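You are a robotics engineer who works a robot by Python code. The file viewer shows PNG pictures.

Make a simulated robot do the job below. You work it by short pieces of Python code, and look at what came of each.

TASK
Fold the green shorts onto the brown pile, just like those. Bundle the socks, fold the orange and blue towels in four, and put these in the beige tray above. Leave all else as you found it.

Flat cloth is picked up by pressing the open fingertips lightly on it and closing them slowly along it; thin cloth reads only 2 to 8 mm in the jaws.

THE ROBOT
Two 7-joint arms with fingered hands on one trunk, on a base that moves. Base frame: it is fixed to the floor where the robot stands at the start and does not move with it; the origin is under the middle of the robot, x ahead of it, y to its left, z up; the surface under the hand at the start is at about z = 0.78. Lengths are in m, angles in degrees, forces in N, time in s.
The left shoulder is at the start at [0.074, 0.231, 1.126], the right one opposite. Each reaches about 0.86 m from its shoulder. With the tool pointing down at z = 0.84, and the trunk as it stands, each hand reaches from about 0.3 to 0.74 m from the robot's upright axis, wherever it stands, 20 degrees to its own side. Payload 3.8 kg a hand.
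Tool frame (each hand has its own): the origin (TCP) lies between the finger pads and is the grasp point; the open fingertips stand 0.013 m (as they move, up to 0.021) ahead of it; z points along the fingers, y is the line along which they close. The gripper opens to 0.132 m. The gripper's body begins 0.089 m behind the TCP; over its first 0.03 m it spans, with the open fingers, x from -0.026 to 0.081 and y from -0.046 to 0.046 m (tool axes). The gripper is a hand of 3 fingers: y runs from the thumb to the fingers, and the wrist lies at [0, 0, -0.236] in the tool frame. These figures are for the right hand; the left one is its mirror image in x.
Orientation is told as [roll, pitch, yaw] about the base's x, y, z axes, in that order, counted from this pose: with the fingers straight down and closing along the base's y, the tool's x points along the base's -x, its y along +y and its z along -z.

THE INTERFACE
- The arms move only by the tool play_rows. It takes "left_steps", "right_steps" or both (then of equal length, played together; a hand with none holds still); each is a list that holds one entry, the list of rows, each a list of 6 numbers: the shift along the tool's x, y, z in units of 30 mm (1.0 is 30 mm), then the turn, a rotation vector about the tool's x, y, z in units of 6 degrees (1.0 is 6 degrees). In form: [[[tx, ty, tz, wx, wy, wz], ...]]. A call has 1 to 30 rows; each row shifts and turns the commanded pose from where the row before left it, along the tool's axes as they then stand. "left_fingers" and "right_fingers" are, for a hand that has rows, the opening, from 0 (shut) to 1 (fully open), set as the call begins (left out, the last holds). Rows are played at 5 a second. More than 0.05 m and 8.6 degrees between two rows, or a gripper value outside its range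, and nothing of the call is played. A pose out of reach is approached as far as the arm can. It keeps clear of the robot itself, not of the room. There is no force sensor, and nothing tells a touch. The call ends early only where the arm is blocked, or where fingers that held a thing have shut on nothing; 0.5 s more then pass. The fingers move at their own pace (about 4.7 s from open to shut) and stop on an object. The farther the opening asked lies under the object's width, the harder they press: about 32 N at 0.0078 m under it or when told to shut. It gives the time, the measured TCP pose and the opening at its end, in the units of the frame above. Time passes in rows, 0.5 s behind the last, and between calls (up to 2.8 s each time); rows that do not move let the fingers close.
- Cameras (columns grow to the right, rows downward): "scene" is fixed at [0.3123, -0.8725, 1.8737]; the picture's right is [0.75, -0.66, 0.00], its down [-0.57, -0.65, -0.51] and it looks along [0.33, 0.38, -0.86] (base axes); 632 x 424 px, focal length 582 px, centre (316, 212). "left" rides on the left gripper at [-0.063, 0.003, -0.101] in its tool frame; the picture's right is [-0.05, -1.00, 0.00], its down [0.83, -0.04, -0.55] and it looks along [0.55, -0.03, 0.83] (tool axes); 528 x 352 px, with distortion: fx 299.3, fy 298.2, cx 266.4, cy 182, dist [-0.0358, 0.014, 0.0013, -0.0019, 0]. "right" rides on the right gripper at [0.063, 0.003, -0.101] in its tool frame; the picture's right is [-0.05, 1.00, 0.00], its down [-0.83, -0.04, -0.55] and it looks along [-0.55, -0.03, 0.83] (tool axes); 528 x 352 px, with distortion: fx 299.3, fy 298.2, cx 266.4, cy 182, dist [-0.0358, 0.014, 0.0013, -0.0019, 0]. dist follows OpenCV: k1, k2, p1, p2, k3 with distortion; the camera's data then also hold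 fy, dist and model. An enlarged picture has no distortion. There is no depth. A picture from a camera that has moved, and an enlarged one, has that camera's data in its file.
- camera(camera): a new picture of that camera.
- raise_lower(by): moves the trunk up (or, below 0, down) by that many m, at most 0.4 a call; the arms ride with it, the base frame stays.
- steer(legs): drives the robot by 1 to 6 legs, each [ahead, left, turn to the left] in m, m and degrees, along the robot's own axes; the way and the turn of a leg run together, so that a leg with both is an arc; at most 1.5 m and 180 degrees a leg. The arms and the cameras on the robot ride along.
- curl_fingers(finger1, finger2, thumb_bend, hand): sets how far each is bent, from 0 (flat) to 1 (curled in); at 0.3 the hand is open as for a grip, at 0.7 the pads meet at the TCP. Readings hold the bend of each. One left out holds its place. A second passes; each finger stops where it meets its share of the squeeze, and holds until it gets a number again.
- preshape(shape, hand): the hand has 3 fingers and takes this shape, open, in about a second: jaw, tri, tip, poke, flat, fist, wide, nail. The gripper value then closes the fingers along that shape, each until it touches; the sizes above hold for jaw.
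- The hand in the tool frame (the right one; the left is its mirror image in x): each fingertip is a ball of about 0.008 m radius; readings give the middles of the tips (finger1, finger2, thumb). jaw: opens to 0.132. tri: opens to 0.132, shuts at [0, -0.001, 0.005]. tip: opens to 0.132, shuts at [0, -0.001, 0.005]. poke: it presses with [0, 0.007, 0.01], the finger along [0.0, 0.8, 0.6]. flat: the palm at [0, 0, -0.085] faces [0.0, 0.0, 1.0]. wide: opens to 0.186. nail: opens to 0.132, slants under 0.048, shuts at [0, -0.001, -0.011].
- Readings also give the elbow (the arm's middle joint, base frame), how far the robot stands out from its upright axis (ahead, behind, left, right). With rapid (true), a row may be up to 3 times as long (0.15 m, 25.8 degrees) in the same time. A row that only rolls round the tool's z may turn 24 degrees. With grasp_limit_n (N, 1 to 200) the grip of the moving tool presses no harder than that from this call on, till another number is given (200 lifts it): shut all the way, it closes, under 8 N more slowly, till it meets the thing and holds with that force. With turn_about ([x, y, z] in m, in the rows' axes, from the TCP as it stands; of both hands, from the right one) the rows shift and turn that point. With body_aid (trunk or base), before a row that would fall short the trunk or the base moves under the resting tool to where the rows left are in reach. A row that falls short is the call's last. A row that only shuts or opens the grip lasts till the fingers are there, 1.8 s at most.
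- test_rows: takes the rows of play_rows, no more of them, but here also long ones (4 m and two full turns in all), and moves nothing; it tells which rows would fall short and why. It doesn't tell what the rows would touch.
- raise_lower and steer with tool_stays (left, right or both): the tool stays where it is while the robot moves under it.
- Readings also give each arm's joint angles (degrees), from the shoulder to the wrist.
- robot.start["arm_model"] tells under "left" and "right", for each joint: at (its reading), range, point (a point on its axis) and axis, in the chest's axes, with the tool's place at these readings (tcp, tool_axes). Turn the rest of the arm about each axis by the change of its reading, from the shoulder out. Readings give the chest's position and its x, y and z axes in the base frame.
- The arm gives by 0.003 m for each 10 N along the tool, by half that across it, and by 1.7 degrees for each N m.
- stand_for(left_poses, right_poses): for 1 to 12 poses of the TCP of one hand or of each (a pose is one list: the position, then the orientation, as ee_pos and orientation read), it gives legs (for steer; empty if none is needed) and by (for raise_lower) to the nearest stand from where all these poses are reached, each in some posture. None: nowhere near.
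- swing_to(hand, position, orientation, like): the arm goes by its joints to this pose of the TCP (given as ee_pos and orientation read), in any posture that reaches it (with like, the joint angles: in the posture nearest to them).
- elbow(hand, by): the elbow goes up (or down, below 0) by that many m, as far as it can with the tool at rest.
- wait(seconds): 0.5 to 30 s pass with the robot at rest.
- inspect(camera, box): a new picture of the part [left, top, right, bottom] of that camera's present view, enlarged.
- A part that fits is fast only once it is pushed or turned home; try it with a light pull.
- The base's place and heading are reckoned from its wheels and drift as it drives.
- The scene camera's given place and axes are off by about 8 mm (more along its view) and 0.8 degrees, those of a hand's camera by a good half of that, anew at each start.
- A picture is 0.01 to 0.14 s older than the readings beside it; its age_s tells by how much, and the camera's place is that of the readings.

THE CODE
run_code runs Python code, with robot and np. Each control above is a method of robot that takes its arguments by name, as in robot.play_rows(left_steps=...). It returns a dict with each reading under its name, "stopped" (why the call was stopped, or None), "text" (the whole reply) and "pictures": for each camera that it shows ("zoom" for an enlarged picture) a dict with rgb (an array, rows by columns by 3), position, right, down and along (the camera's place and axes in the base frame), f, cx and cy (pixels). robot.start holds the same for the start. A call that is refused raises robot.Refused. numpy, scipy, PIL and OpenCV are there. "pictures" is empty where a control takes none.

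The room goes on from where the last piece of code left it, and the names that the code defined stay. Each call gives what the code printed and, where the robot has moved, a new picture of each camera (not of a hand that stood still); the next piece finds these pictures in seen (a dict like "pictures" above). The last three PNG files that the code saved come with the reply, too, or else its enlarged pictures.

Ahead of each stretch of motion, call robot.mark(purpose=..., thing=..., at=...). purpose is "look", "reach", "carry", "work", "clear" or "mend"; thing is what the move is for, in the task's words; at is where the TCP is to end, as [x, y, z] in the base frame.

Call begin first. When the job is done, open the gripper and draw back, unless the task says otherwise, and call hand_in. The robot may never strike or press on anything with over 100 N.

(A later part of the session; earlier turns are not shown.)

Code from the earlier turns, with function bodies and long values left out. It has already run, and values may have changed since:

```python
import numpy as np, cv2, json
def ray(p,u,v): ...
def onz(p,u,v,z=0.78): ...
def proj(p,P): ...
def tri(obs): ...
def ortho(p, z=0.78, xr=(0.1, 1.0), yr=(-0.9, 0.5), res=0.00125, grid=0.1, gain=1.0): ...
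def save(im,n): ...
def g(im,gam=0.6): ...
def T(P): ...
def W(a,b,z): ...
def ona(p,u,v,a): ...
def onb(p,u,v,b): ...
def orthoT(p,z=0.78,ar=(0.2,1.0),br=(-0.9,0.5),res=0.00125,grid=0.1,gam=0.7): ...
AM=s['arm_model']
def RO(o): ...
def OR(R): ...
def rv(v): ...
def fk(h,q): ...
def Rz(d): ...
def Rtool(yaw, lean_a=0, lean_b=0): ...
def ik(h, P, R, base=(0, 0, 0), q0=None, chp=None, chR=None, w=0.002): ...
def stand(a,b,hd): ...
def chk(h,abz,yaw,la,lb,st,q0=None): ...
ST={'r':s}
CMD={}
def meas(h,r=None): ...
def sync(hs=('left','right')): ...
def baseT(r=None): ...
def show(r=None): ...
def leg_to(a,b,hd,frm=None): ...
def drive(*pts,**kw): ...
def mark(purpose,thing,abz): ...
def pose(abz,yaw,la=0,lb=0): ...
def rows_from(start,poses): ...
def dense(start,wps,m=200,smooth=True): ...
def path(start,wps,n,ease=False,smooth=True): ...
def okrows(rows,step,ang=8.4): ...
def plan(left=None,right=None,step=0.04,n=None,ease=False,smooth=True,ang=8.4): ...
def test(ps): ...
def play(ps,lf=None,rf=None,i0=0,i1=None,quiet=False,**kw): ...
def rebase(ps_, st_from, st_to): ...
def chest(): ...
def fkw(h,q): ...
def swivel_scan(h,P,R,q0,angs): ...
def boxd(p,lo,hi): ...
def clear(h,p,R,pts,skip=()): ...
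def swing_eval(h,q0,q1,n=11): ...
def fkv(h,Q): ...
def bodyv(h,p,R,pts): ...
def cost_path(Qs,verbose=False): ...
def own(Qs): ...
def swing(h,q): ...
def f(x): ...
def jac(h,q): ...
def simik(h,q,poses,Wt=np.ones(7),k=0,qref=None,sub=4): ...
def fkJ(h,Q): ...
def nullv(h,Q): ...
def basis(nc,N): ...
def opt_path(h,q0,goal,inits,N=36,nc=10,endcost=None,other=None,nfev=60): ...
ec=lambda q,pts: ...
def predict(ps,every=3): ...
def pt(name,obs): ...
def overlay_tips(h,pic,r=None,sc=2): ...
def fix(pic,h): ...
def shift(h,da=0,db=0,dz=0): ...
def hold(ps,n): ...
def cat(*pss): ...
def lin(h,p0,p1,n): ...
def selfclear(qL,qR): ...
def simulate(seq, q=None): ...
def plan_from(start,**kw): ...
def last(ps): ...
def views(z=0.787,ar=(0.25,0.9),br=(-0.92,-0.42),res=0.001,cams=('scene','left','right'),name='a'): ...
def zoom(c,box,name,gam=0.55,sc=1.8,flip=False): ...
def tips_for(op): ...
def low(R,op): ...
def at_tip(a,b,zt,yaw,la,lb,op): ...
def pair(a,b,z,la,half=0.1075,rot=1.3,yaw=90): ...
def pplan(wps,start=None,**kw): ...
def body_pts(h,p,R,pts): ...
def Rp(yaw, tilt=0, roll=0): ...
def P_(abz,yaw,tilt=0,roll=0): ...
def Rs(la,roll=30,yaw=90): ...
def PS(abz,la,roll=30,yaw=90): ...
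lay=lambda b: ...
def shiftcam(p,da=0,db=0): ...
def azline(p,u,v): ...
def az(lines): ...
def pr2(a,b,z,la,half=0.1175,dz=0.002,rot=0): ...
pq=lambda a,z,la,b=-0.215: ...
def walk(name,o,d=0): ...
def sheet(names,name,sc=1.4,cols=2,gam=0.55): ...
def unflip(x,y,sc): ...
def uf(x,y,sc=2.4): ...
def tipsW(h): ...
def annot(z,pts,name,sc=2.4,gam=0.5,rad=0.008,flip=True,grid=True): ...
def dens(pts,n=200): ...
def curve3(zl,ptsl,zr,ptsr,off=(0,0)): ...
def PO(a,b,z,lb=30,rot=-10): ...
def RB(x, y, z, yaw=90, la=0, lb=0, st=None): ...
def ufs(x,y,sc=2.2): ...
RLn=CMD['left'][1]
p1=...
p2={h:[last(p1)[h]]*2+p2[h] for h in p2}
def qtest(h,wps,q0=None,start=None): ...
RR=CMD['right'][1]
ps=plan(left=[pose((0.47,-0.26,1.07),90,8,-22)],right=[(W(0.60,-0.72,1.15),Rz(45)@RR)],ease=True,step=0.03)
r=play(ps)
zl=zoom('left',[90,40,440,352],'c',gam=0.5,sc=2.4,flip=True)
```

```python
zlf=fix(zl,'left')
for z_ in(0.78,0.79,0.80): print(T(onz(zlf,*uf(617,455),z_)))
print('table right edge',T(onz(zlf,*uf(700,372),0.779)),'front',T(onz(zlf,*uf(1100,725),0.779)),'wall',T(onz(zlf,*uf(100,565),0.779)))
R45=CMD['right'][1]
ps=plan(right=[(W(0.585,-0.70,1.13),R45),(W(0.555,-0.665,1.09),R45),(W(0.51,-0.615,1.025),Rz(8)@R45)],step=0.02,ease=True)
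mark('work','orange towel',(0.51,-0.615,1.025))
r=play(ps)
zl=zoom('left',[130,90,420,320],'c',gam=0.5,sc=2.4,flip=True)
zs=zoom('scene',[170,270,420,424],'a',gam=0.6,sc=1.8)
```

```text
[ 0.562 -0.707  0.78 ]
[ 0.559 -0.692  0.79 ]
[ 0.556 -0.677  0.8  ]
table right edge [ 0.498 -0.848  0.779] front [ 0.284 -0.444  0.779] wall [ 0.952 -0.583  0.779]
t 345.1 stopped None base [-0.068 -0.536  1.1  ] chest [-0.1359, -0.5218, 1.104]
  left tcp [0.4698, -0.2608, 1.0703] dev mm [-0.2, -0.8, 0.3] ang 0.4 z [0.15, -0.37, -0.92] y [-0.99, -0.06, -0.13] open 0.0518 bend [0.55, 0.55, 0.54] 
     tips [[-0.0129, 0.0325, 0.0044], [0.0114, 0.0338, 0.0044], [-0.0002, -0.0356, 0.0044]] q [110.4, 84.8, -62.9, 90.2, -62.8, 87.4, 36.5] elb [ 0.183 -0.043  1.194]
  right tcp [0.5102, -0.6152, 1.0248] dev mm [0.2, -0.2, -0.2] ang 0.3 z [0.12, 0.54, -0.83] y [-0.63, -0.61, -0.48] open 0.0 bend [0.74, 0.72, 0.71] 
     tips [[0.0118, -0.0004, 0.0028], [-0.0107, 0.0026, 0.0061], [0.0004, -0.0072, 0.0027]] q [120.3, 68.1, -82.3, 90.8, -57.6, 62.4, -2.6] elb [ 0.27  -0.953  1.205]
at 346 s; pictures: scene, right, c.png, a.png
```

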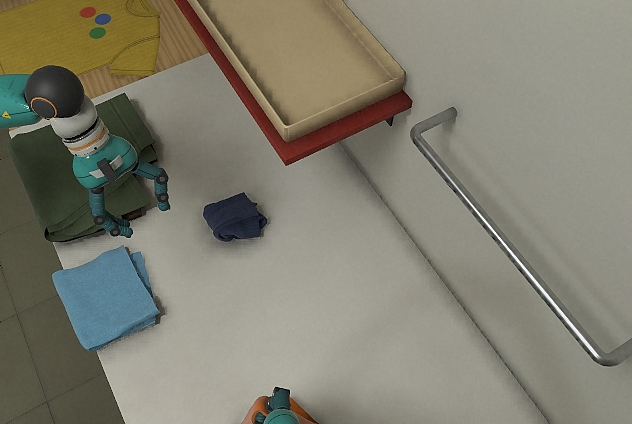

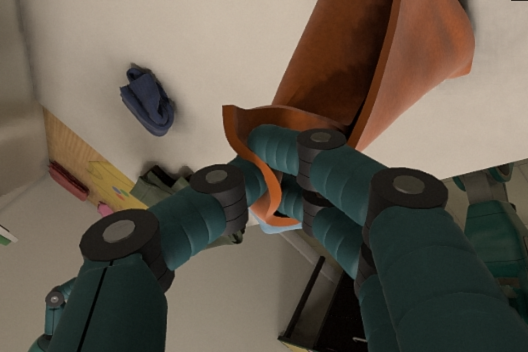

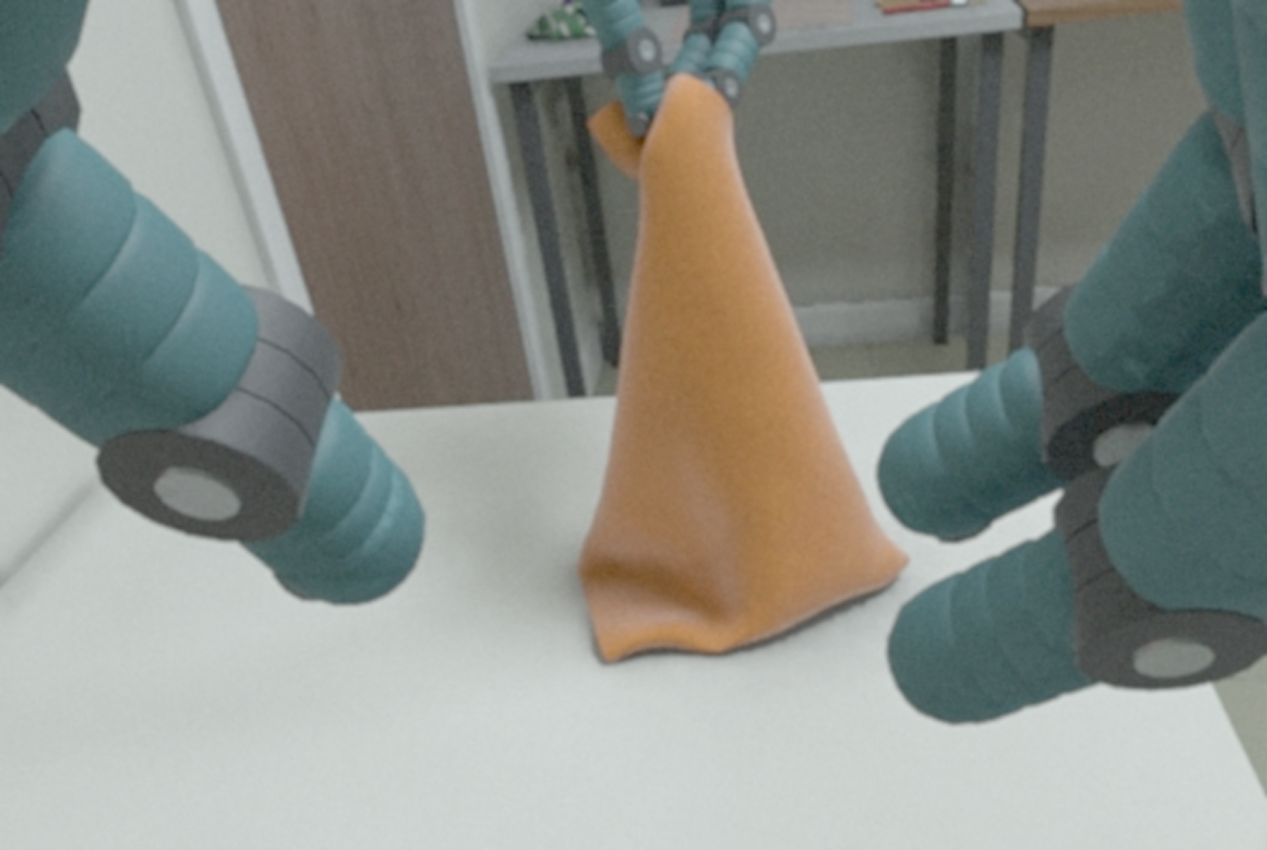

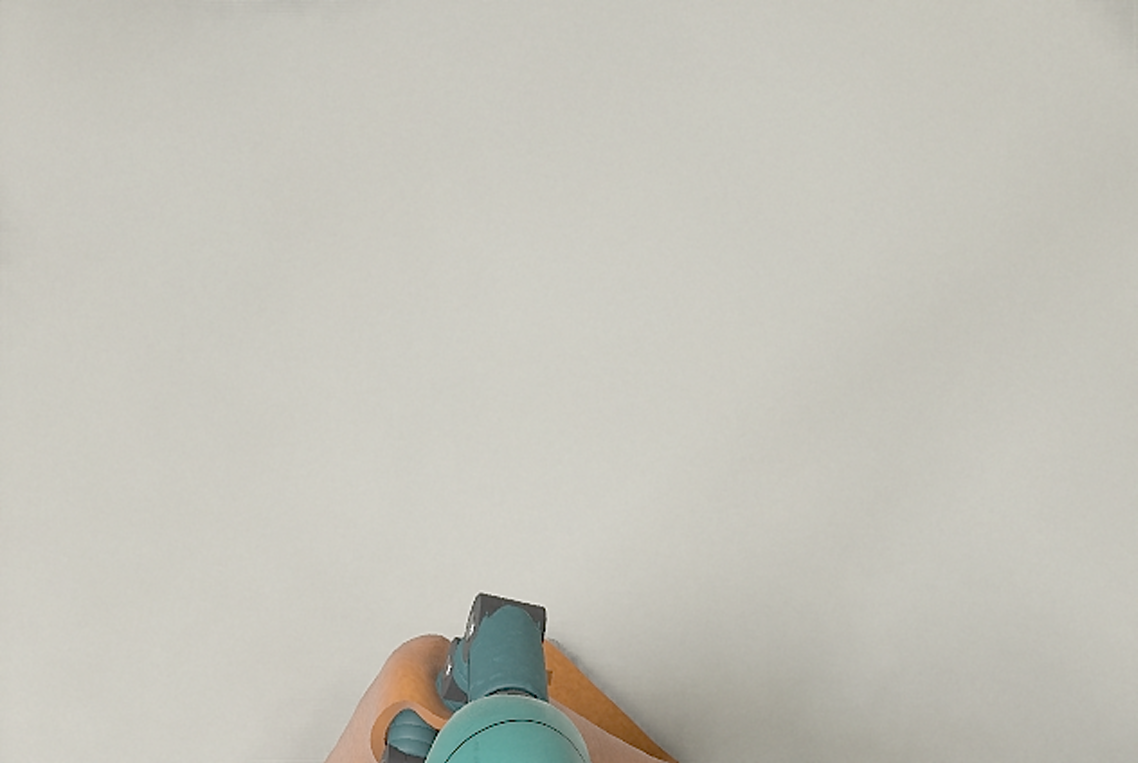

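```python
zlf=fix(zl,'left')
for n,uv in[('tip',(607,660)),('mid',(720,650)),('m2',(800,622)),('kink',(905,565)),('left',(582,565))]: print(n,T(onz(zlf,*uf(*uv),0.783)))
pr=fix(robot.camera(camera='right')['pictures']['right'],'right')
for uv in[(470,70),(475,35),(463,0),(400,0),(318,0)]: print(uv,T(onz(pr,*uv,0.785)),T(onz(pr,*uv,0.82)))
pt('kink',[(zlf,*uf(905,565)),(pr,470,70)])
zr=zoom('right',[240,0,528,190],'b',gam=0.45,sc=2.2,flip=True)
save(np.hstack([orthoT(zlf,z=0.783,ar=(0.3,0.75),br=(-0.85,-0.45),res=0.0007,grid=0.05,gam=0.6),orthoT(pr,z=0.783,ar=(0.3,0.75),br=(-0.85,-0.45),res=0.0007,grid=0.05,gam=0.5)]),'a')
```

```text
tip [ 0.564 -0.561  0.783]
mid [ 0.508 -0.566  0.783]
m2 [ 0.469 -0.586  0.783]
kink [ 0.415 -0.631  0.783]
left [ 0.59  -0.64   0.783]
(470, 70) [ 0.407 -0.624  0.785] [ 0.423 -0.633  0.82 ]
(475, 35) [ 0.435 -0.639  0.785] [ 0.448 -0.647  0.82 ]
(463, 0) [ 0.467 -0.643  0.785] [ 0.476 -0.65   0.82 ]
(400, 0) [ 0.497 -0.605  0.785] [ 0.502 -0.616  0.82 ]
(318, 0) [ 0.544 -0.544  0.785] [ 0.544 -0.563  0.82 ]
kink [0.4124, -0.6247, 0.7893] [0.003 0.003]
at 347 s; pictures: b.png, a.png
```

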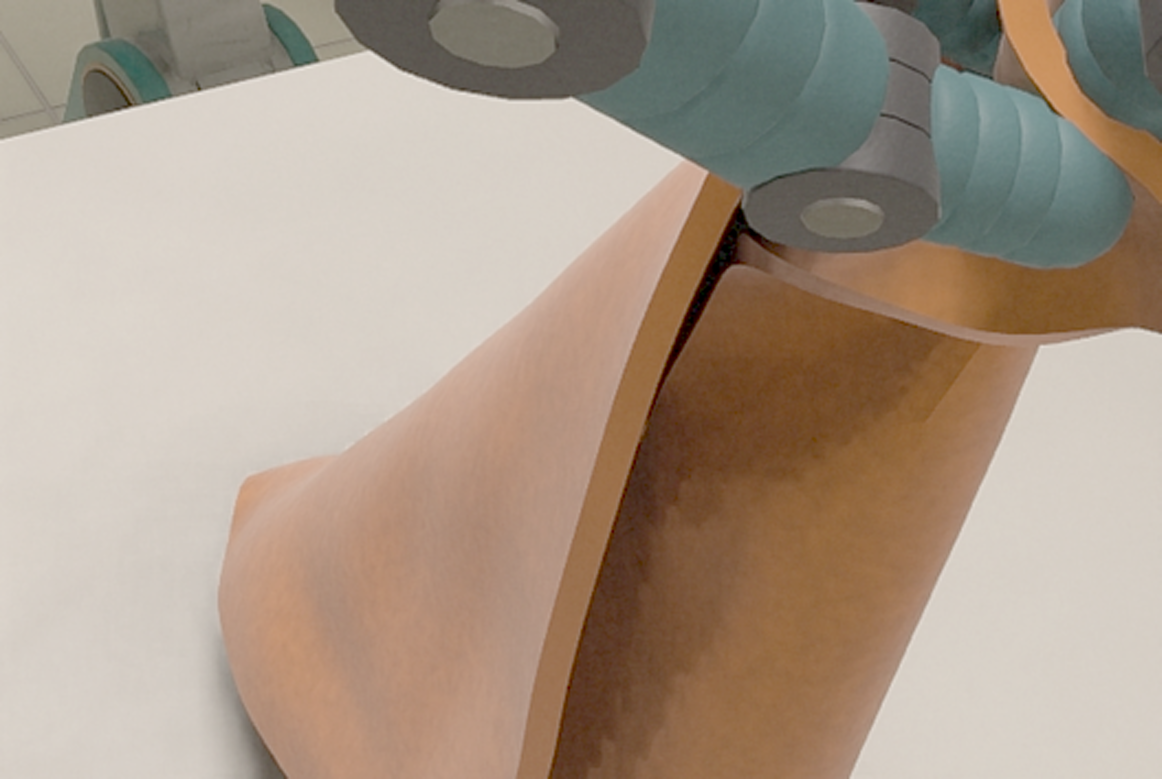

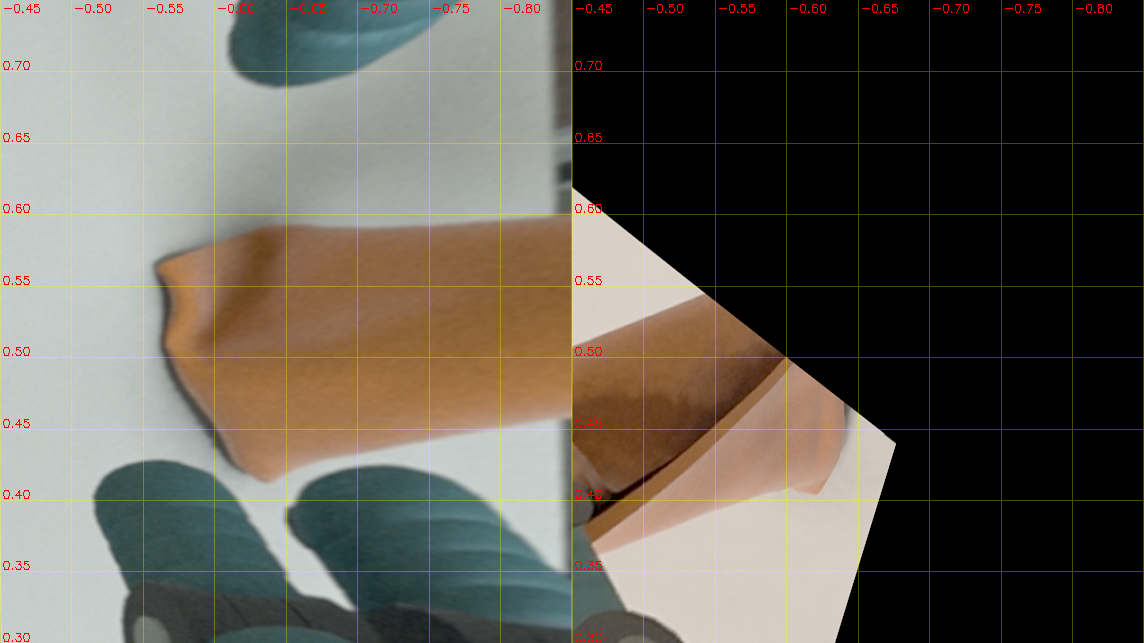

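```python
def PL_(abz,yaw,lean,az):
    # tool at yaw, fingers leaning by `lean` toward azimuth az (table frame)
    return (W(*abz),Rz(az)@Rtool(yaw-az,lean,0))
ps=plan(right=[PL_((0.46,-0.545,0.96),190,18,45),PL_((0.41,-0.47,0.905),235,25,-15)],step=0.02,ease=True)
simulate([('rows',ps)])
mark('work','orange towel',(0.41,-0.47,0.905))
r=play(ps)
zl=zoom('left',[130,60,420,300],'c',gam=0.5,sc=2.2,flip=True)
zs=zoom('scene',[110,250,370,424],'a',gam=0.6,sc=2.0)
zr=zoom('right',[60,0,480,300],'b',gam=0.45,sc=2.2,flip=True)
```

```text
rows left 17 q [111.  85. -63.  90. -63.  88.  36.] err 0.000 lim [ 59.  62.  84.  54. 101.  27. 136.] {'shelf': 0.173, 'rail': 0.363, 'wall': 0.405, 'table': 0.277, 'lwall': 1.111, 'shelf2': 0.49} elb [ 0.184 -0.043  1.194]
rows right 17 q [134.  27. -98. 101. -95.  77. -41.] err 0.000 lim [ 36.  50.  49.  41.  69.  38. 131.] {'shelf': 0.277, 'rail': 0.285, 'wall': 0.363, 'table': 0.112, 'lwall': 1.504, 'shelf2': 0.741} elb [ 0.317 -0.723  1.229]
   self (0.128, [0.183, 0.089]) hand dist max 0.356
t 350.3 stopped None base [-0.068 -0.536  1.1  ] chest [-0.1366, -0.5218, 1.1056]
  left tcp [0.4698, -0.2608, 1.0703] dev mm [-0.2, -0.8, 0.3] ang 0.4 z [0.15, -0.37, -0.92] y [-0.99, -0.06, -0.13] open 0.0518 bend [0.55, 0.55, 0.54] 
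     tips [[-0.0129, 0.0325, 0.0044], [0.0114, 0.0338, 0.0044], [-0.0002, -0.0356, 0.0044]] q [110.1, 84.7, -63.0, 90.2, -62.9, 87.2, 36.4] elb [ 0.183 -0.043  1.195]
  right tcp [0.41, -0.4698, 0.9058] dev mm [-0.0, 0.2, 0.8] ang 0.2 z [0.41, -0.11, -0.91] y [0.74, -0.55, 0.39] open 0.0 bend [0.75, 0.72, 0.71] 
     tips [[0.012, -0.0031, 0.0035], [-0.0107, 0.0026, 0.0061], [0.0004, -0.0056, 0.0036]] q [133.7, 26.9, -97.8, 100.7, -94.9, 77.3, -41.2] elb [ 0.317 -0.723  1.229]
at 351 s; pictures: scene, right, c.png, a.png, b.png
```

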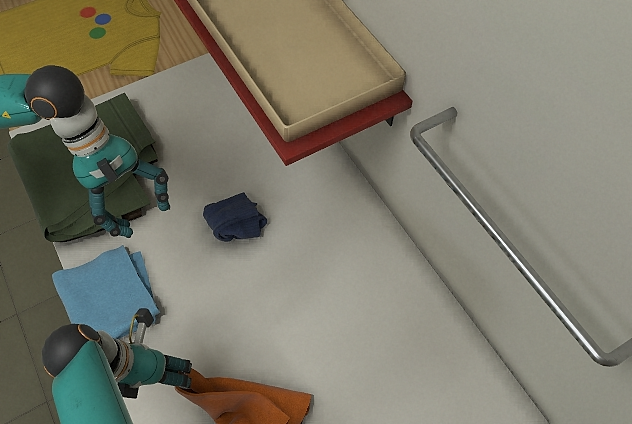

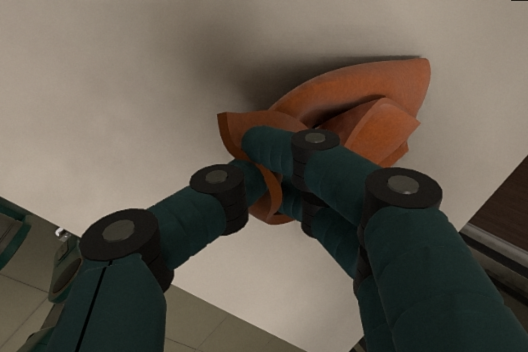

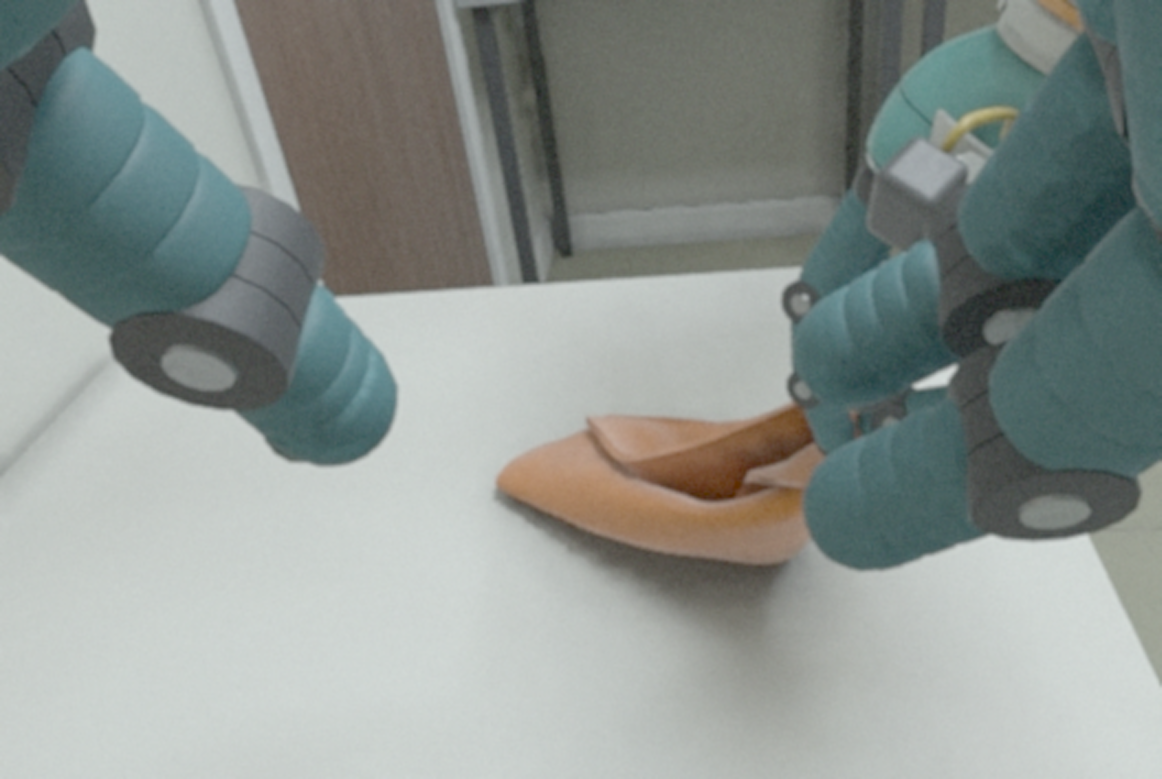

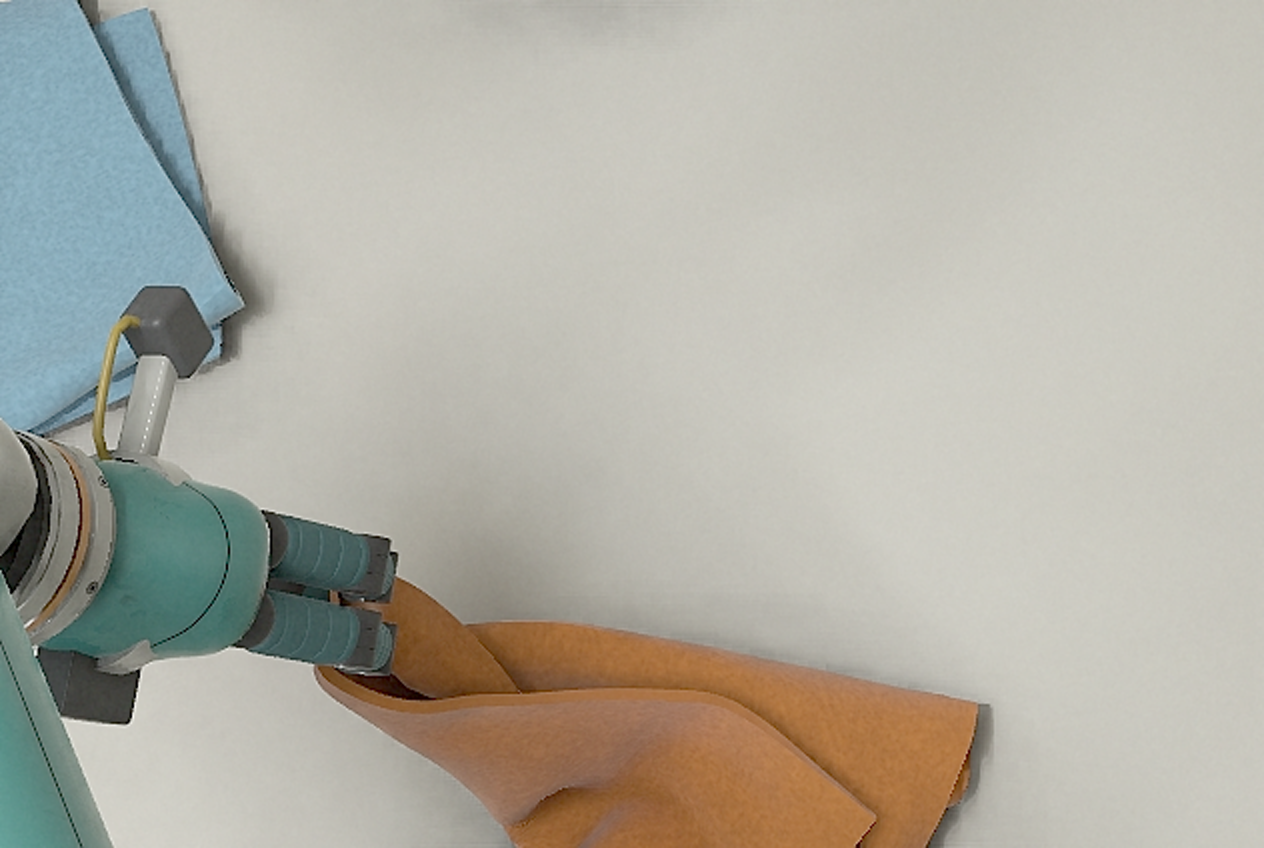

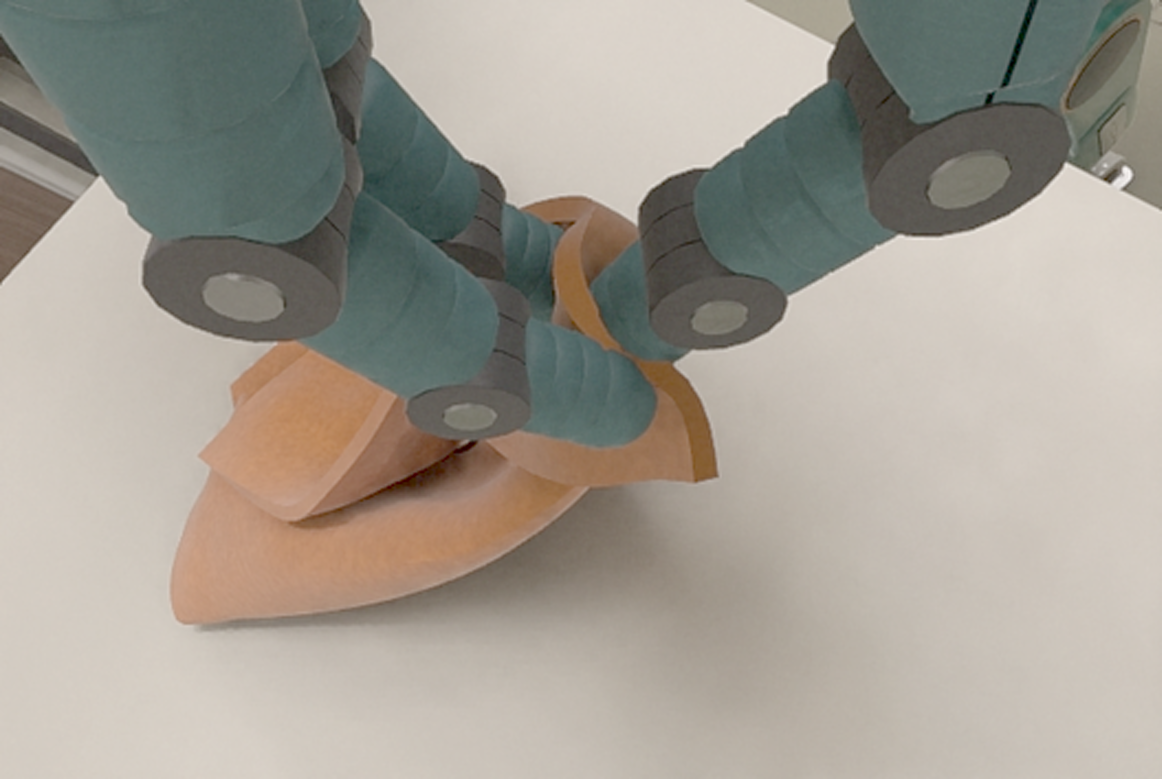

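```python
zlf=fix(zl,'left'); zrf=fix(zr,'right')
S2=lambda x,y:(zs,*ufs(x,y,2.0)); L2=lambda x,y:(zlf,*uf(x,y,2.2)); R2=lambda x,y:(zrf,*uf(x,y,2.2))
Bc=pt('B',[S2(877,818),L2(587,420),R2(198,456)])
pt('B sl',[S2(877,818),L2(587,420)]); pt('B sr',[S2(877,818),R2(198,456)])
Bb=pt('bend',[S2(720,693),L2(635,470),R2(300,515)])
pt('low tip',[S2(979,704),L2(497,483),R2(180,623)])
zs2=zoom('scene',[200,365,320,424],'a',gam=0.6,sc=2.0)
zr2=zoom('right',[330,50,450,180],'b',gam=0.45,sc=2.2,flip=True)
zl2=zoom('left',[200,130,340,220],'c',gam=0.5,sc=2.2,flip=True)
```

```text
B [0.5423, -0.5974, 0.8181] [0.005 0.005 0.002]
B sl [0.5422, -0.5982, 0.8202] [0.005 0.005]
B sr [0.54, -0.5969, 0.8161] [0.003 0.003]
bend [0.5103, -0.535, 0.8332] [0.001 0.003 0.001]
low tip [0.5963, -0.5748, 0.7903] [0.004 0.005 0.004]
at 351 s; pictures: a.png, b.png, c.png
```

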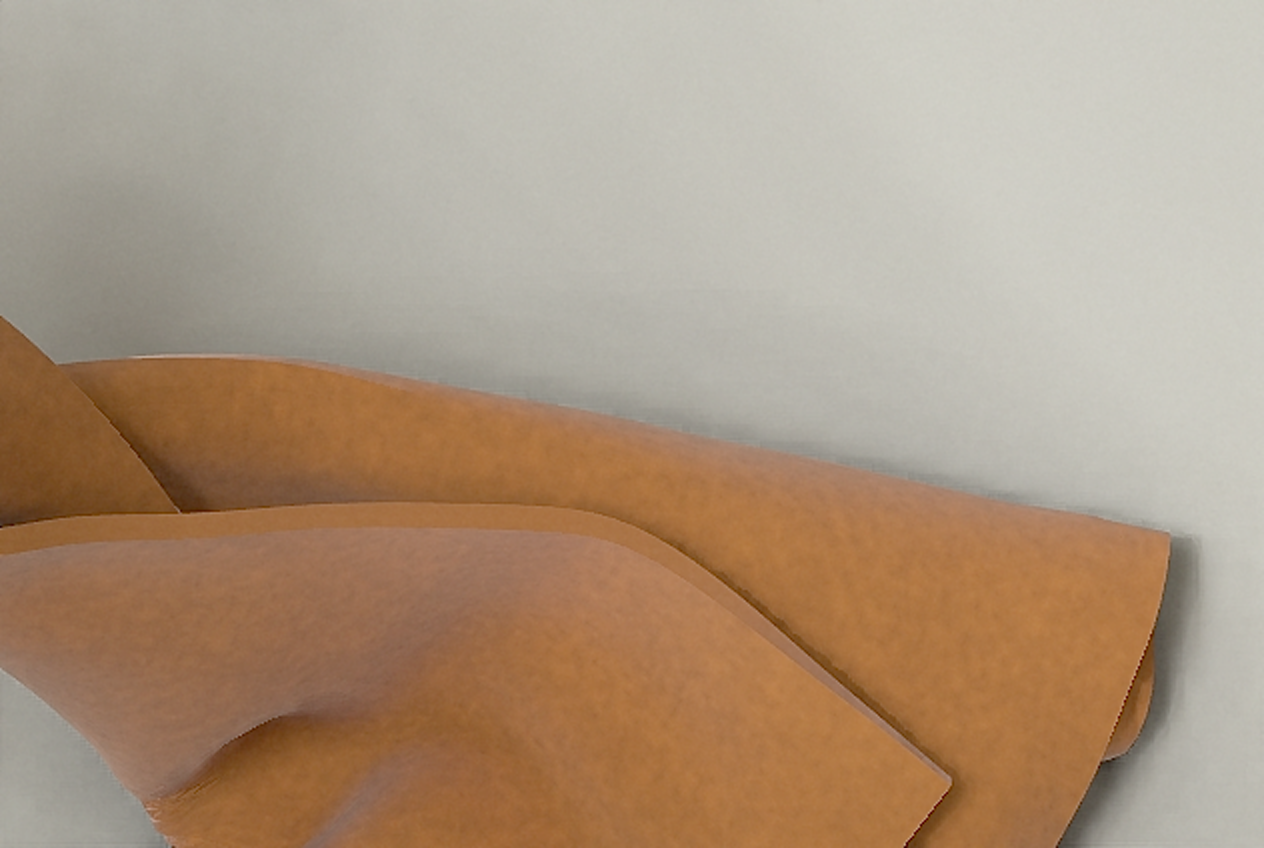

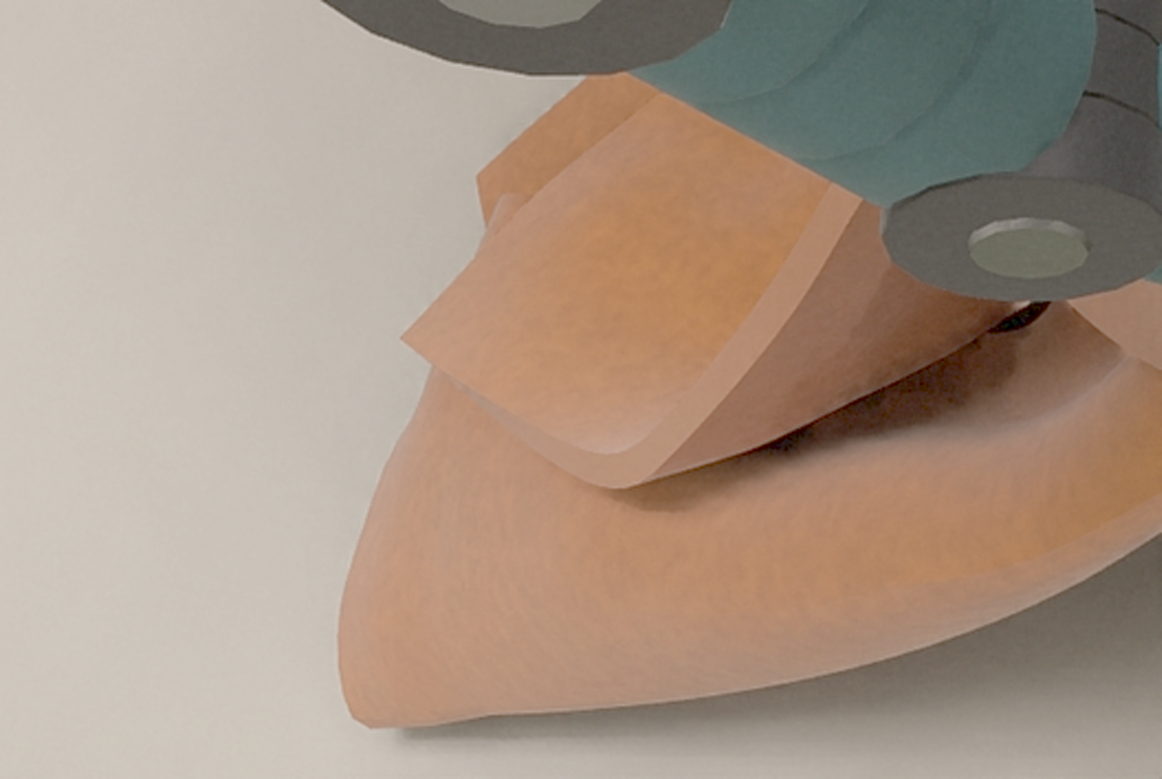

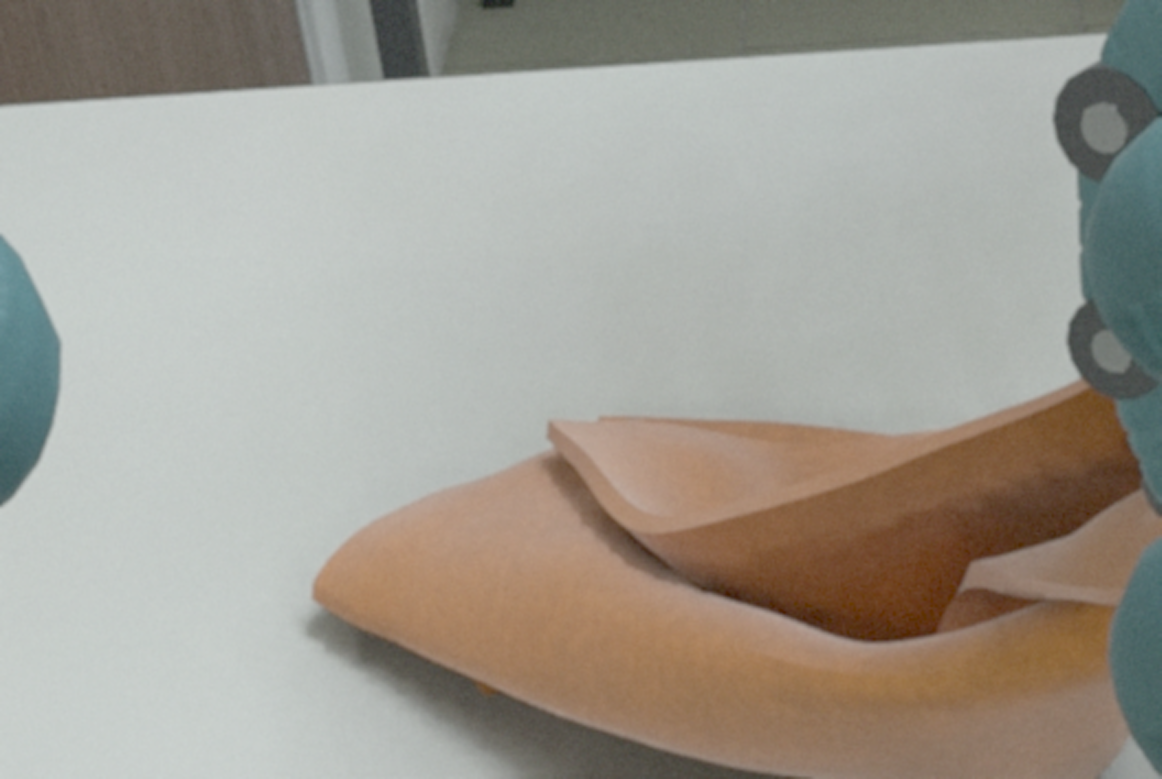

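```python
for yR,aR,bR in[(315,0.385,-0.57),(330,0.37,-0.59),(300,0.385,-0.57)]:
    print('=====',yR,aR,bR)
    p1=plan(left=[pose((0.53,-0.47,0.92),0,0,-30)],right=[PL_((aR,bR,0.93),yR,15,30)],ease=True)
    p2=plan_from(last(p1),left=[pose((0.52,-0.55,0.835),0,0,-30)])
    st=dict(last(p1)); st.update(last(p2))
    p3=plan_from(st,left=[pose((0.56,-0.62,1.07),0,0,-25)],right=[PL_((0.35,-0.62,1.07),yR+10,15,30)])
    p4=plan_from(last(p3),left=[pose((0.56,-0.50,0.93),0,0,-20),pose((0.56,-0.66,0.82),0,0,-30)],right=[PL_((0.35,-0.50,0.93),yR+10,10,30),PL_((0.35,-0.66,0.82),yR+10,10,30)])
    simulate([('rows',p1),('rows',p2),('rows',p3),('rows',p4)])
```

```text
===== 315 0.385 -0.57
rows left 14 q [100.  51. -62.  76. -73.  75. -47.] err 0.000 lim [ 61.  63.  84.  52.  91.  29. 125.] {'shelf': 0.126, 'rail': 0.237, 'wall': 0.315, 'table': 0.127, 'lwall': 1.113, 'shelf2': 0.495} elb [ 0.299 -0.164  1.097]
rows right 14 q [ 131.   56.  -96.  120.  -88.   64. -132.] err 0.000 lim [36. 51. 49. 24. 67. 38. 40.] {'shelf': 0.308, 'rail': 0.411, 'wall': 0.488, 'table': 0.113, 'lwall': 1.508, 'shelf2': 0.746} elb [ 0.293 -0.885  1.243]
   self (0.082, [0.15, 0.092]) hand dist max 0.267
rows left 3 q [ 96.  39. -67.  73. -80.  65. -43.] err 0.000 lim [ 72.  62.  80.  68.  84.  44. 127.] {'shelf': 0.143, 'rail': 0.241, 'wall': 0.318, 'table': 0.042, 'lwall': 1.247, 'shelf2': 0.556} elb [ 0.314 -0.216  1.054]
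rows right 3 q [ 131.   56.  -96.  120.  -88.   64. -132.] err 0.000 lim [39. 79. 51. 24. 76. 51. 40.] {'shelf': 0.375, 'rail': 0.429, 'wall': 0.507, 'table': 0.137, 'lwall': 1.637, 'shelf2': 0.876} elb [ 0.293 -0.885  1.243]
   self (0.058, [0.133, 0.146]) hand dist max 0.166
rows left 7 q [128.  19. -64.  27. -73.  91. -51.] err 0.000 lim [ 42.  42.  81.  25.  85.  24. 121.] {'shelf': 0.178, 'rail': 0.207, 'wall': 0.285, 'table': 0.076, 'lwall': 1.296, 'shelf2': 0.587} elb [ 0.312 -0.376  1.2  ]
rows right 7 q [ 144.   70.  -87.  122.  -68.   78. -152.] err 0.000 lim [26. 77. 52. 21. 79. 37. 20.] {'shelf': 0.378, 'rail': 0.435, 'wall': 0.513, 'table': 0.157, 'lwall': 1.645, 'shelf2': 0.882} elb [ 0.229 -0.942  1.294]
   self (0.065, [0.074, 0.11]) hand dist max 0.210
rows left 15 q [104.  13. -67.  35. -78.  67. -55.] err 0.000 lim [ 47.  36.  79.  33.  85.  26. 117.] {'shelf': 0.133, 'rail': 0.207, 'wall': 0.285, 'table': 0.027, 'lwall': 1.303, 'shelf2': 0.591} elb [ 0.318 -0.368  1.055]
rows right 15 q [ 122.   64. -109.  130. -102.   56. -140.] err 0.000 lim [27. 65. 38. 14. 62. 39. 24.] {'shelf': 0.362, 'rail': 0.465, 'wall': 0.543, 'table': 0.027, 'lwall': 1.57, 'shelf2': 0.817} elb [ 0.281 -0.939  1.2  ]
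   self (0.124, [0.076, 0.103]) hand dist max 0.210
===== 330 0.37 -0.59
rows left 15 q [100.  51. -62.  76. -73.  75. -47.] err 0.000 lim [ 61.  63.  84.  53.  91.  29. 125.] {'shelf': 0.126, 'rail': 0.237, 'wall': 0.315, 'table': 0.127, 'lwall': 1.113, 'shelf2': 0.494} elb [ 0.299 -0.164  1.097]
rows right 15 q [ 133.   60.  -98.  125.  -88.   63. -146.] err 0.000 lim [36. 51. 48. 19. 66. 38. 26.] {'shelf': 0.309, 'rail': 0.413, 'wall': 0.489, 'table': 0.113, 'lwall': 1.508, 'shelf2': 0.746} elb [ 0.281 -0.903  1.25 ]
   self (0.108, [0.15, 0.092]) hand dist max 0.268
rows left 3 q [ 96.  39. -67.  73. -80.  65. -43.] err 0.000 lim [ 72.  62.  80.  68.  84.  44. 127.] {'shelf': 0.143, 'rail': 0.241, 'wall': 0.318, 'table': 0.042, 'lwall': 1.247, 'shelf2': 0.556} elb [ 0.314 -0.216  1.054]
rows right 3 q [ 133.   60.  -98.  125.  -88.   63. -146.] err 0.000 lim [37. 83. 49. 19. 76. 52. 26.] {'shelf': 0.401, 'rail': 0.452, 'wall': 0.53, 'table': 0.137, 'lwall': 1.66, 'shelf2': 0.897} elb [ 0.281 -0.903  1.25 ]
   self (0.085, [0.133, 0.151]) hand dist max 0.186
rows left 7 q [128.  19. -64.  27. -73.  91. -51.] err 0.000 lim [ 42.  42.  81.  25.  85.  24. 121.] {'shelf': 0.178, 'rail': 0.207, 'wall': 0.285, 'table': 0.076, 'lwall': 1.296, 'shelf2': 0.587} elb [ 0.312 -0.376  1.2  ]
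rows right 7 q [ 145.   70.  -89.  122.  -67.   77. -167.] err 0.000 lim [25. 77. 50. 18. 79. 38.  5.] {'shelf': 0.401, 'rail': 0.456, 'wall': 0.534, 'table': 0.157, 'lwall': 1.664, 'shelf2': 0.9} elb [ 0.226 -0.941  1.299]
   self (0.089, [0.074, 0.11]) hand dist max 0.210
rows left 15 q [104.  13. -67.  35. -78.  67. -55.] err 0.000 lim [ 47.  36.  79.  33.  85.  26. 117.] {'shelf': 0.133, 'rail': 0.207, 'wall': 0.285, 'table': 0.027, 'lwall': 1.303, 'shelf2': 0.591} elb [ 0.318 -0.368  1.055]
rows right 15 q [ 124.   64. -111.  130. -102.   54. -155.] err 0.000 lim [26. 65. 36. 14. 62. 40.  9.] {'shelf': 0.368, 'rail': 0.47, 'wall': 0.548, 'table': 0.027, 'lwall': 1.565, 'shelf2': 0.816} elb [ 0.281 -0.935  1.206]
   self (0.124, [0.076, 0.103]) hand dist max 0.210
===== 300 0.385 -0.57
rows left 14 q [100.  51. -62.  76. -73.  75. -47.] err 0.000 lim [ 61.  63.  84.  52.  91.  29. 125.] {'shelf': 0.126, 'rail': 0.237, 'wall': 0.315, 'table': 0.127, 'lwall': 1.113, 'shelf2': 0.495} elb [ 0.299 -0.164  1.097]
rows right 14 q [ 131.   56.  -95.  120.  -88.   65. -117.] err 0.000 lim [36. 51. 49. 24. 68. 38. 55.] {'shelf': 0.307, 'rail': 0.412, 'wall': 0.489, 'table': 0.113, 'lwall': 1.508, 'shelf2': 0.746} elb [ 0.294 -0.886  1.241]
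   self (0.08, [0.15, 0.092]) hand dist max 0.267
rows left 3 q [ 96.  39. -67.  73. -80.  65. -43.] err 0.000 lim [ 72.  62.  80.  68.  84.  44. 127.] {'shelf': 0.143, 'rail': 0.241, 'wall': 0.318, 'table': 0.042, 'lwall': 1.247, 'shelf2': 0.556} elb [ 0.314 -0.216  1.054]
rows right 3 q [ 131.   56.  -95.  120.  -88.   65. -117.] err 0.000 lim [39. 79. 52. 24. 76. 50. 55.] {'shelf': 0.376, 'rail': 0.423, 'wall': 0.501, 'table': 0.137, 'lwall': 1.627, 'shelf2': 0.879} elb [ 0.294 -0.886  1.241]
   self (0.058, [0.133, 0.146]) hand dist max 0.166
rows left 7 q [128.  19. -64.  27. -73.  91. -51.] err 0.000 lim [ 42.  42.  81.  25.  85.  24. 121.] {'shelf': 0.178, 'rail': 0.207, 'wall': 0.285, 'table': 0.076, 'lwall': 1.296, 'shelf2': 0.587} elb [ 0.312 -0.376  1.2  ]
rows right 7 q [ 143.   70.  -86.  122.  -68.   79. -137.] err 0.000 lim [27. 77. 53. 21. 79. 36. 35.] {'shelf': 0.378, 'rail': 0.428, 'wall': 0.506, 'table': 0.157, 'lwall': 1.635, 'shelf2': 0.888} elb [ 0.23  -0.942  1.293]
   self (0.063, [0.074, 0.11]) hand dist max 0.210
rows left 15 q [104.  13. -67.  35. -78.  67. -55.] err 0.000 lim [ 47.  36.  79.  33.  85.  26. 117.] {'shelf': 0.133, 'rail': 0.207, 'wall': 0.285, 'table': 0.027, 'lwall': 1.303, 'shelf2': 0.591} elb [ 0.318 -0.368  1.055]
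rows right 15 q [ 121.   65. -108.  130. -102.   56. -126.] err 0.000 lim [28. 65. 39. 14. 62. 39. 40.] {'shelf': 0.358, 'rail': 0.458, 'wall': 0.535, 'table': 0.027, 'lwall': 1.559, 'shelf2': 0.82} elb [ 0.281 -0.94   1.197]
   self (0.124, [0.076, 0.103]) hand dist max 0.210
at 351 s; pictures: none, as the robot has not moved
```

```python
print(ST['r']['time_s'], T(CMD['right'][0]), T(CMD['left'][0]))
p1=plan(left=[pose((0.535,-0.47,0.92),0,0,-30)],right=[PL_((0.372,-0.58,0.93),320,15,30)],ease=True)
mark('reach','orange towel',(0.535,-0.47,0.92))
r=play(p1,lf=0.045)
zs=zoom('scene',[150,300,330,424],'a',gam=0.6,sc=2.0)
zl=zoom('left',[90,20,440,300],'c',gam=0.5,sc=2.2,flip=True)
zr=zoom('right',[90,20,440,300],'b',gam=0.45,sc=2.2,flip=True)
```

```text
350.3 [ 0.41  -0.47   0.905] [ 0.47 -0.26  1.07]
t 354.1 stopped None base [-0.068 -0.536  1.1  ] chest [-0.1368, -0.5217, 1.1061]
  left tcp [0.5342, -0.4704, 0.9198] dev mm [-0.8, -0.4, -0.2] ang 0.2 z [0.0, -0.5, -0.87] y [-0.0, 0.87, -0.5] open 0.0441 bend [0.56, 0.57, 0.57] 
     tips [[-0.0118, 0.031, 0.0048], [0.0123, 0.0303, 0.0048], [0.0001, -0.0314, 0.0039]] q [99.0, 49.8, -60.9, 74.3, -74.0, 75.5, -47.3] elb [ 0.301 -0.168  1.094]
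  right tcp [0.3718, -0.5803, 0.9307] dev mm [-0.2, -0.3, 0.7] ang 0.2 z [0.22, 0.13, -0.97] y [0.62, 0.75, 0.24] open 0.0 bend [0.75, 0.72, 0.71] 
     tips [[0.012, -0.0031, 0.0035], [-0.0121, 0.0031, 0.0054], [0.0004, -0.0056, 0.0036]] q [131.8, 58.3, -96.7, 123.8, -88.0, 64.0, -135.2] elb [ 0.286 -0.895  1.247]
at 354 s; pictures: scene, right, left, a.png, c.png, b.png
```

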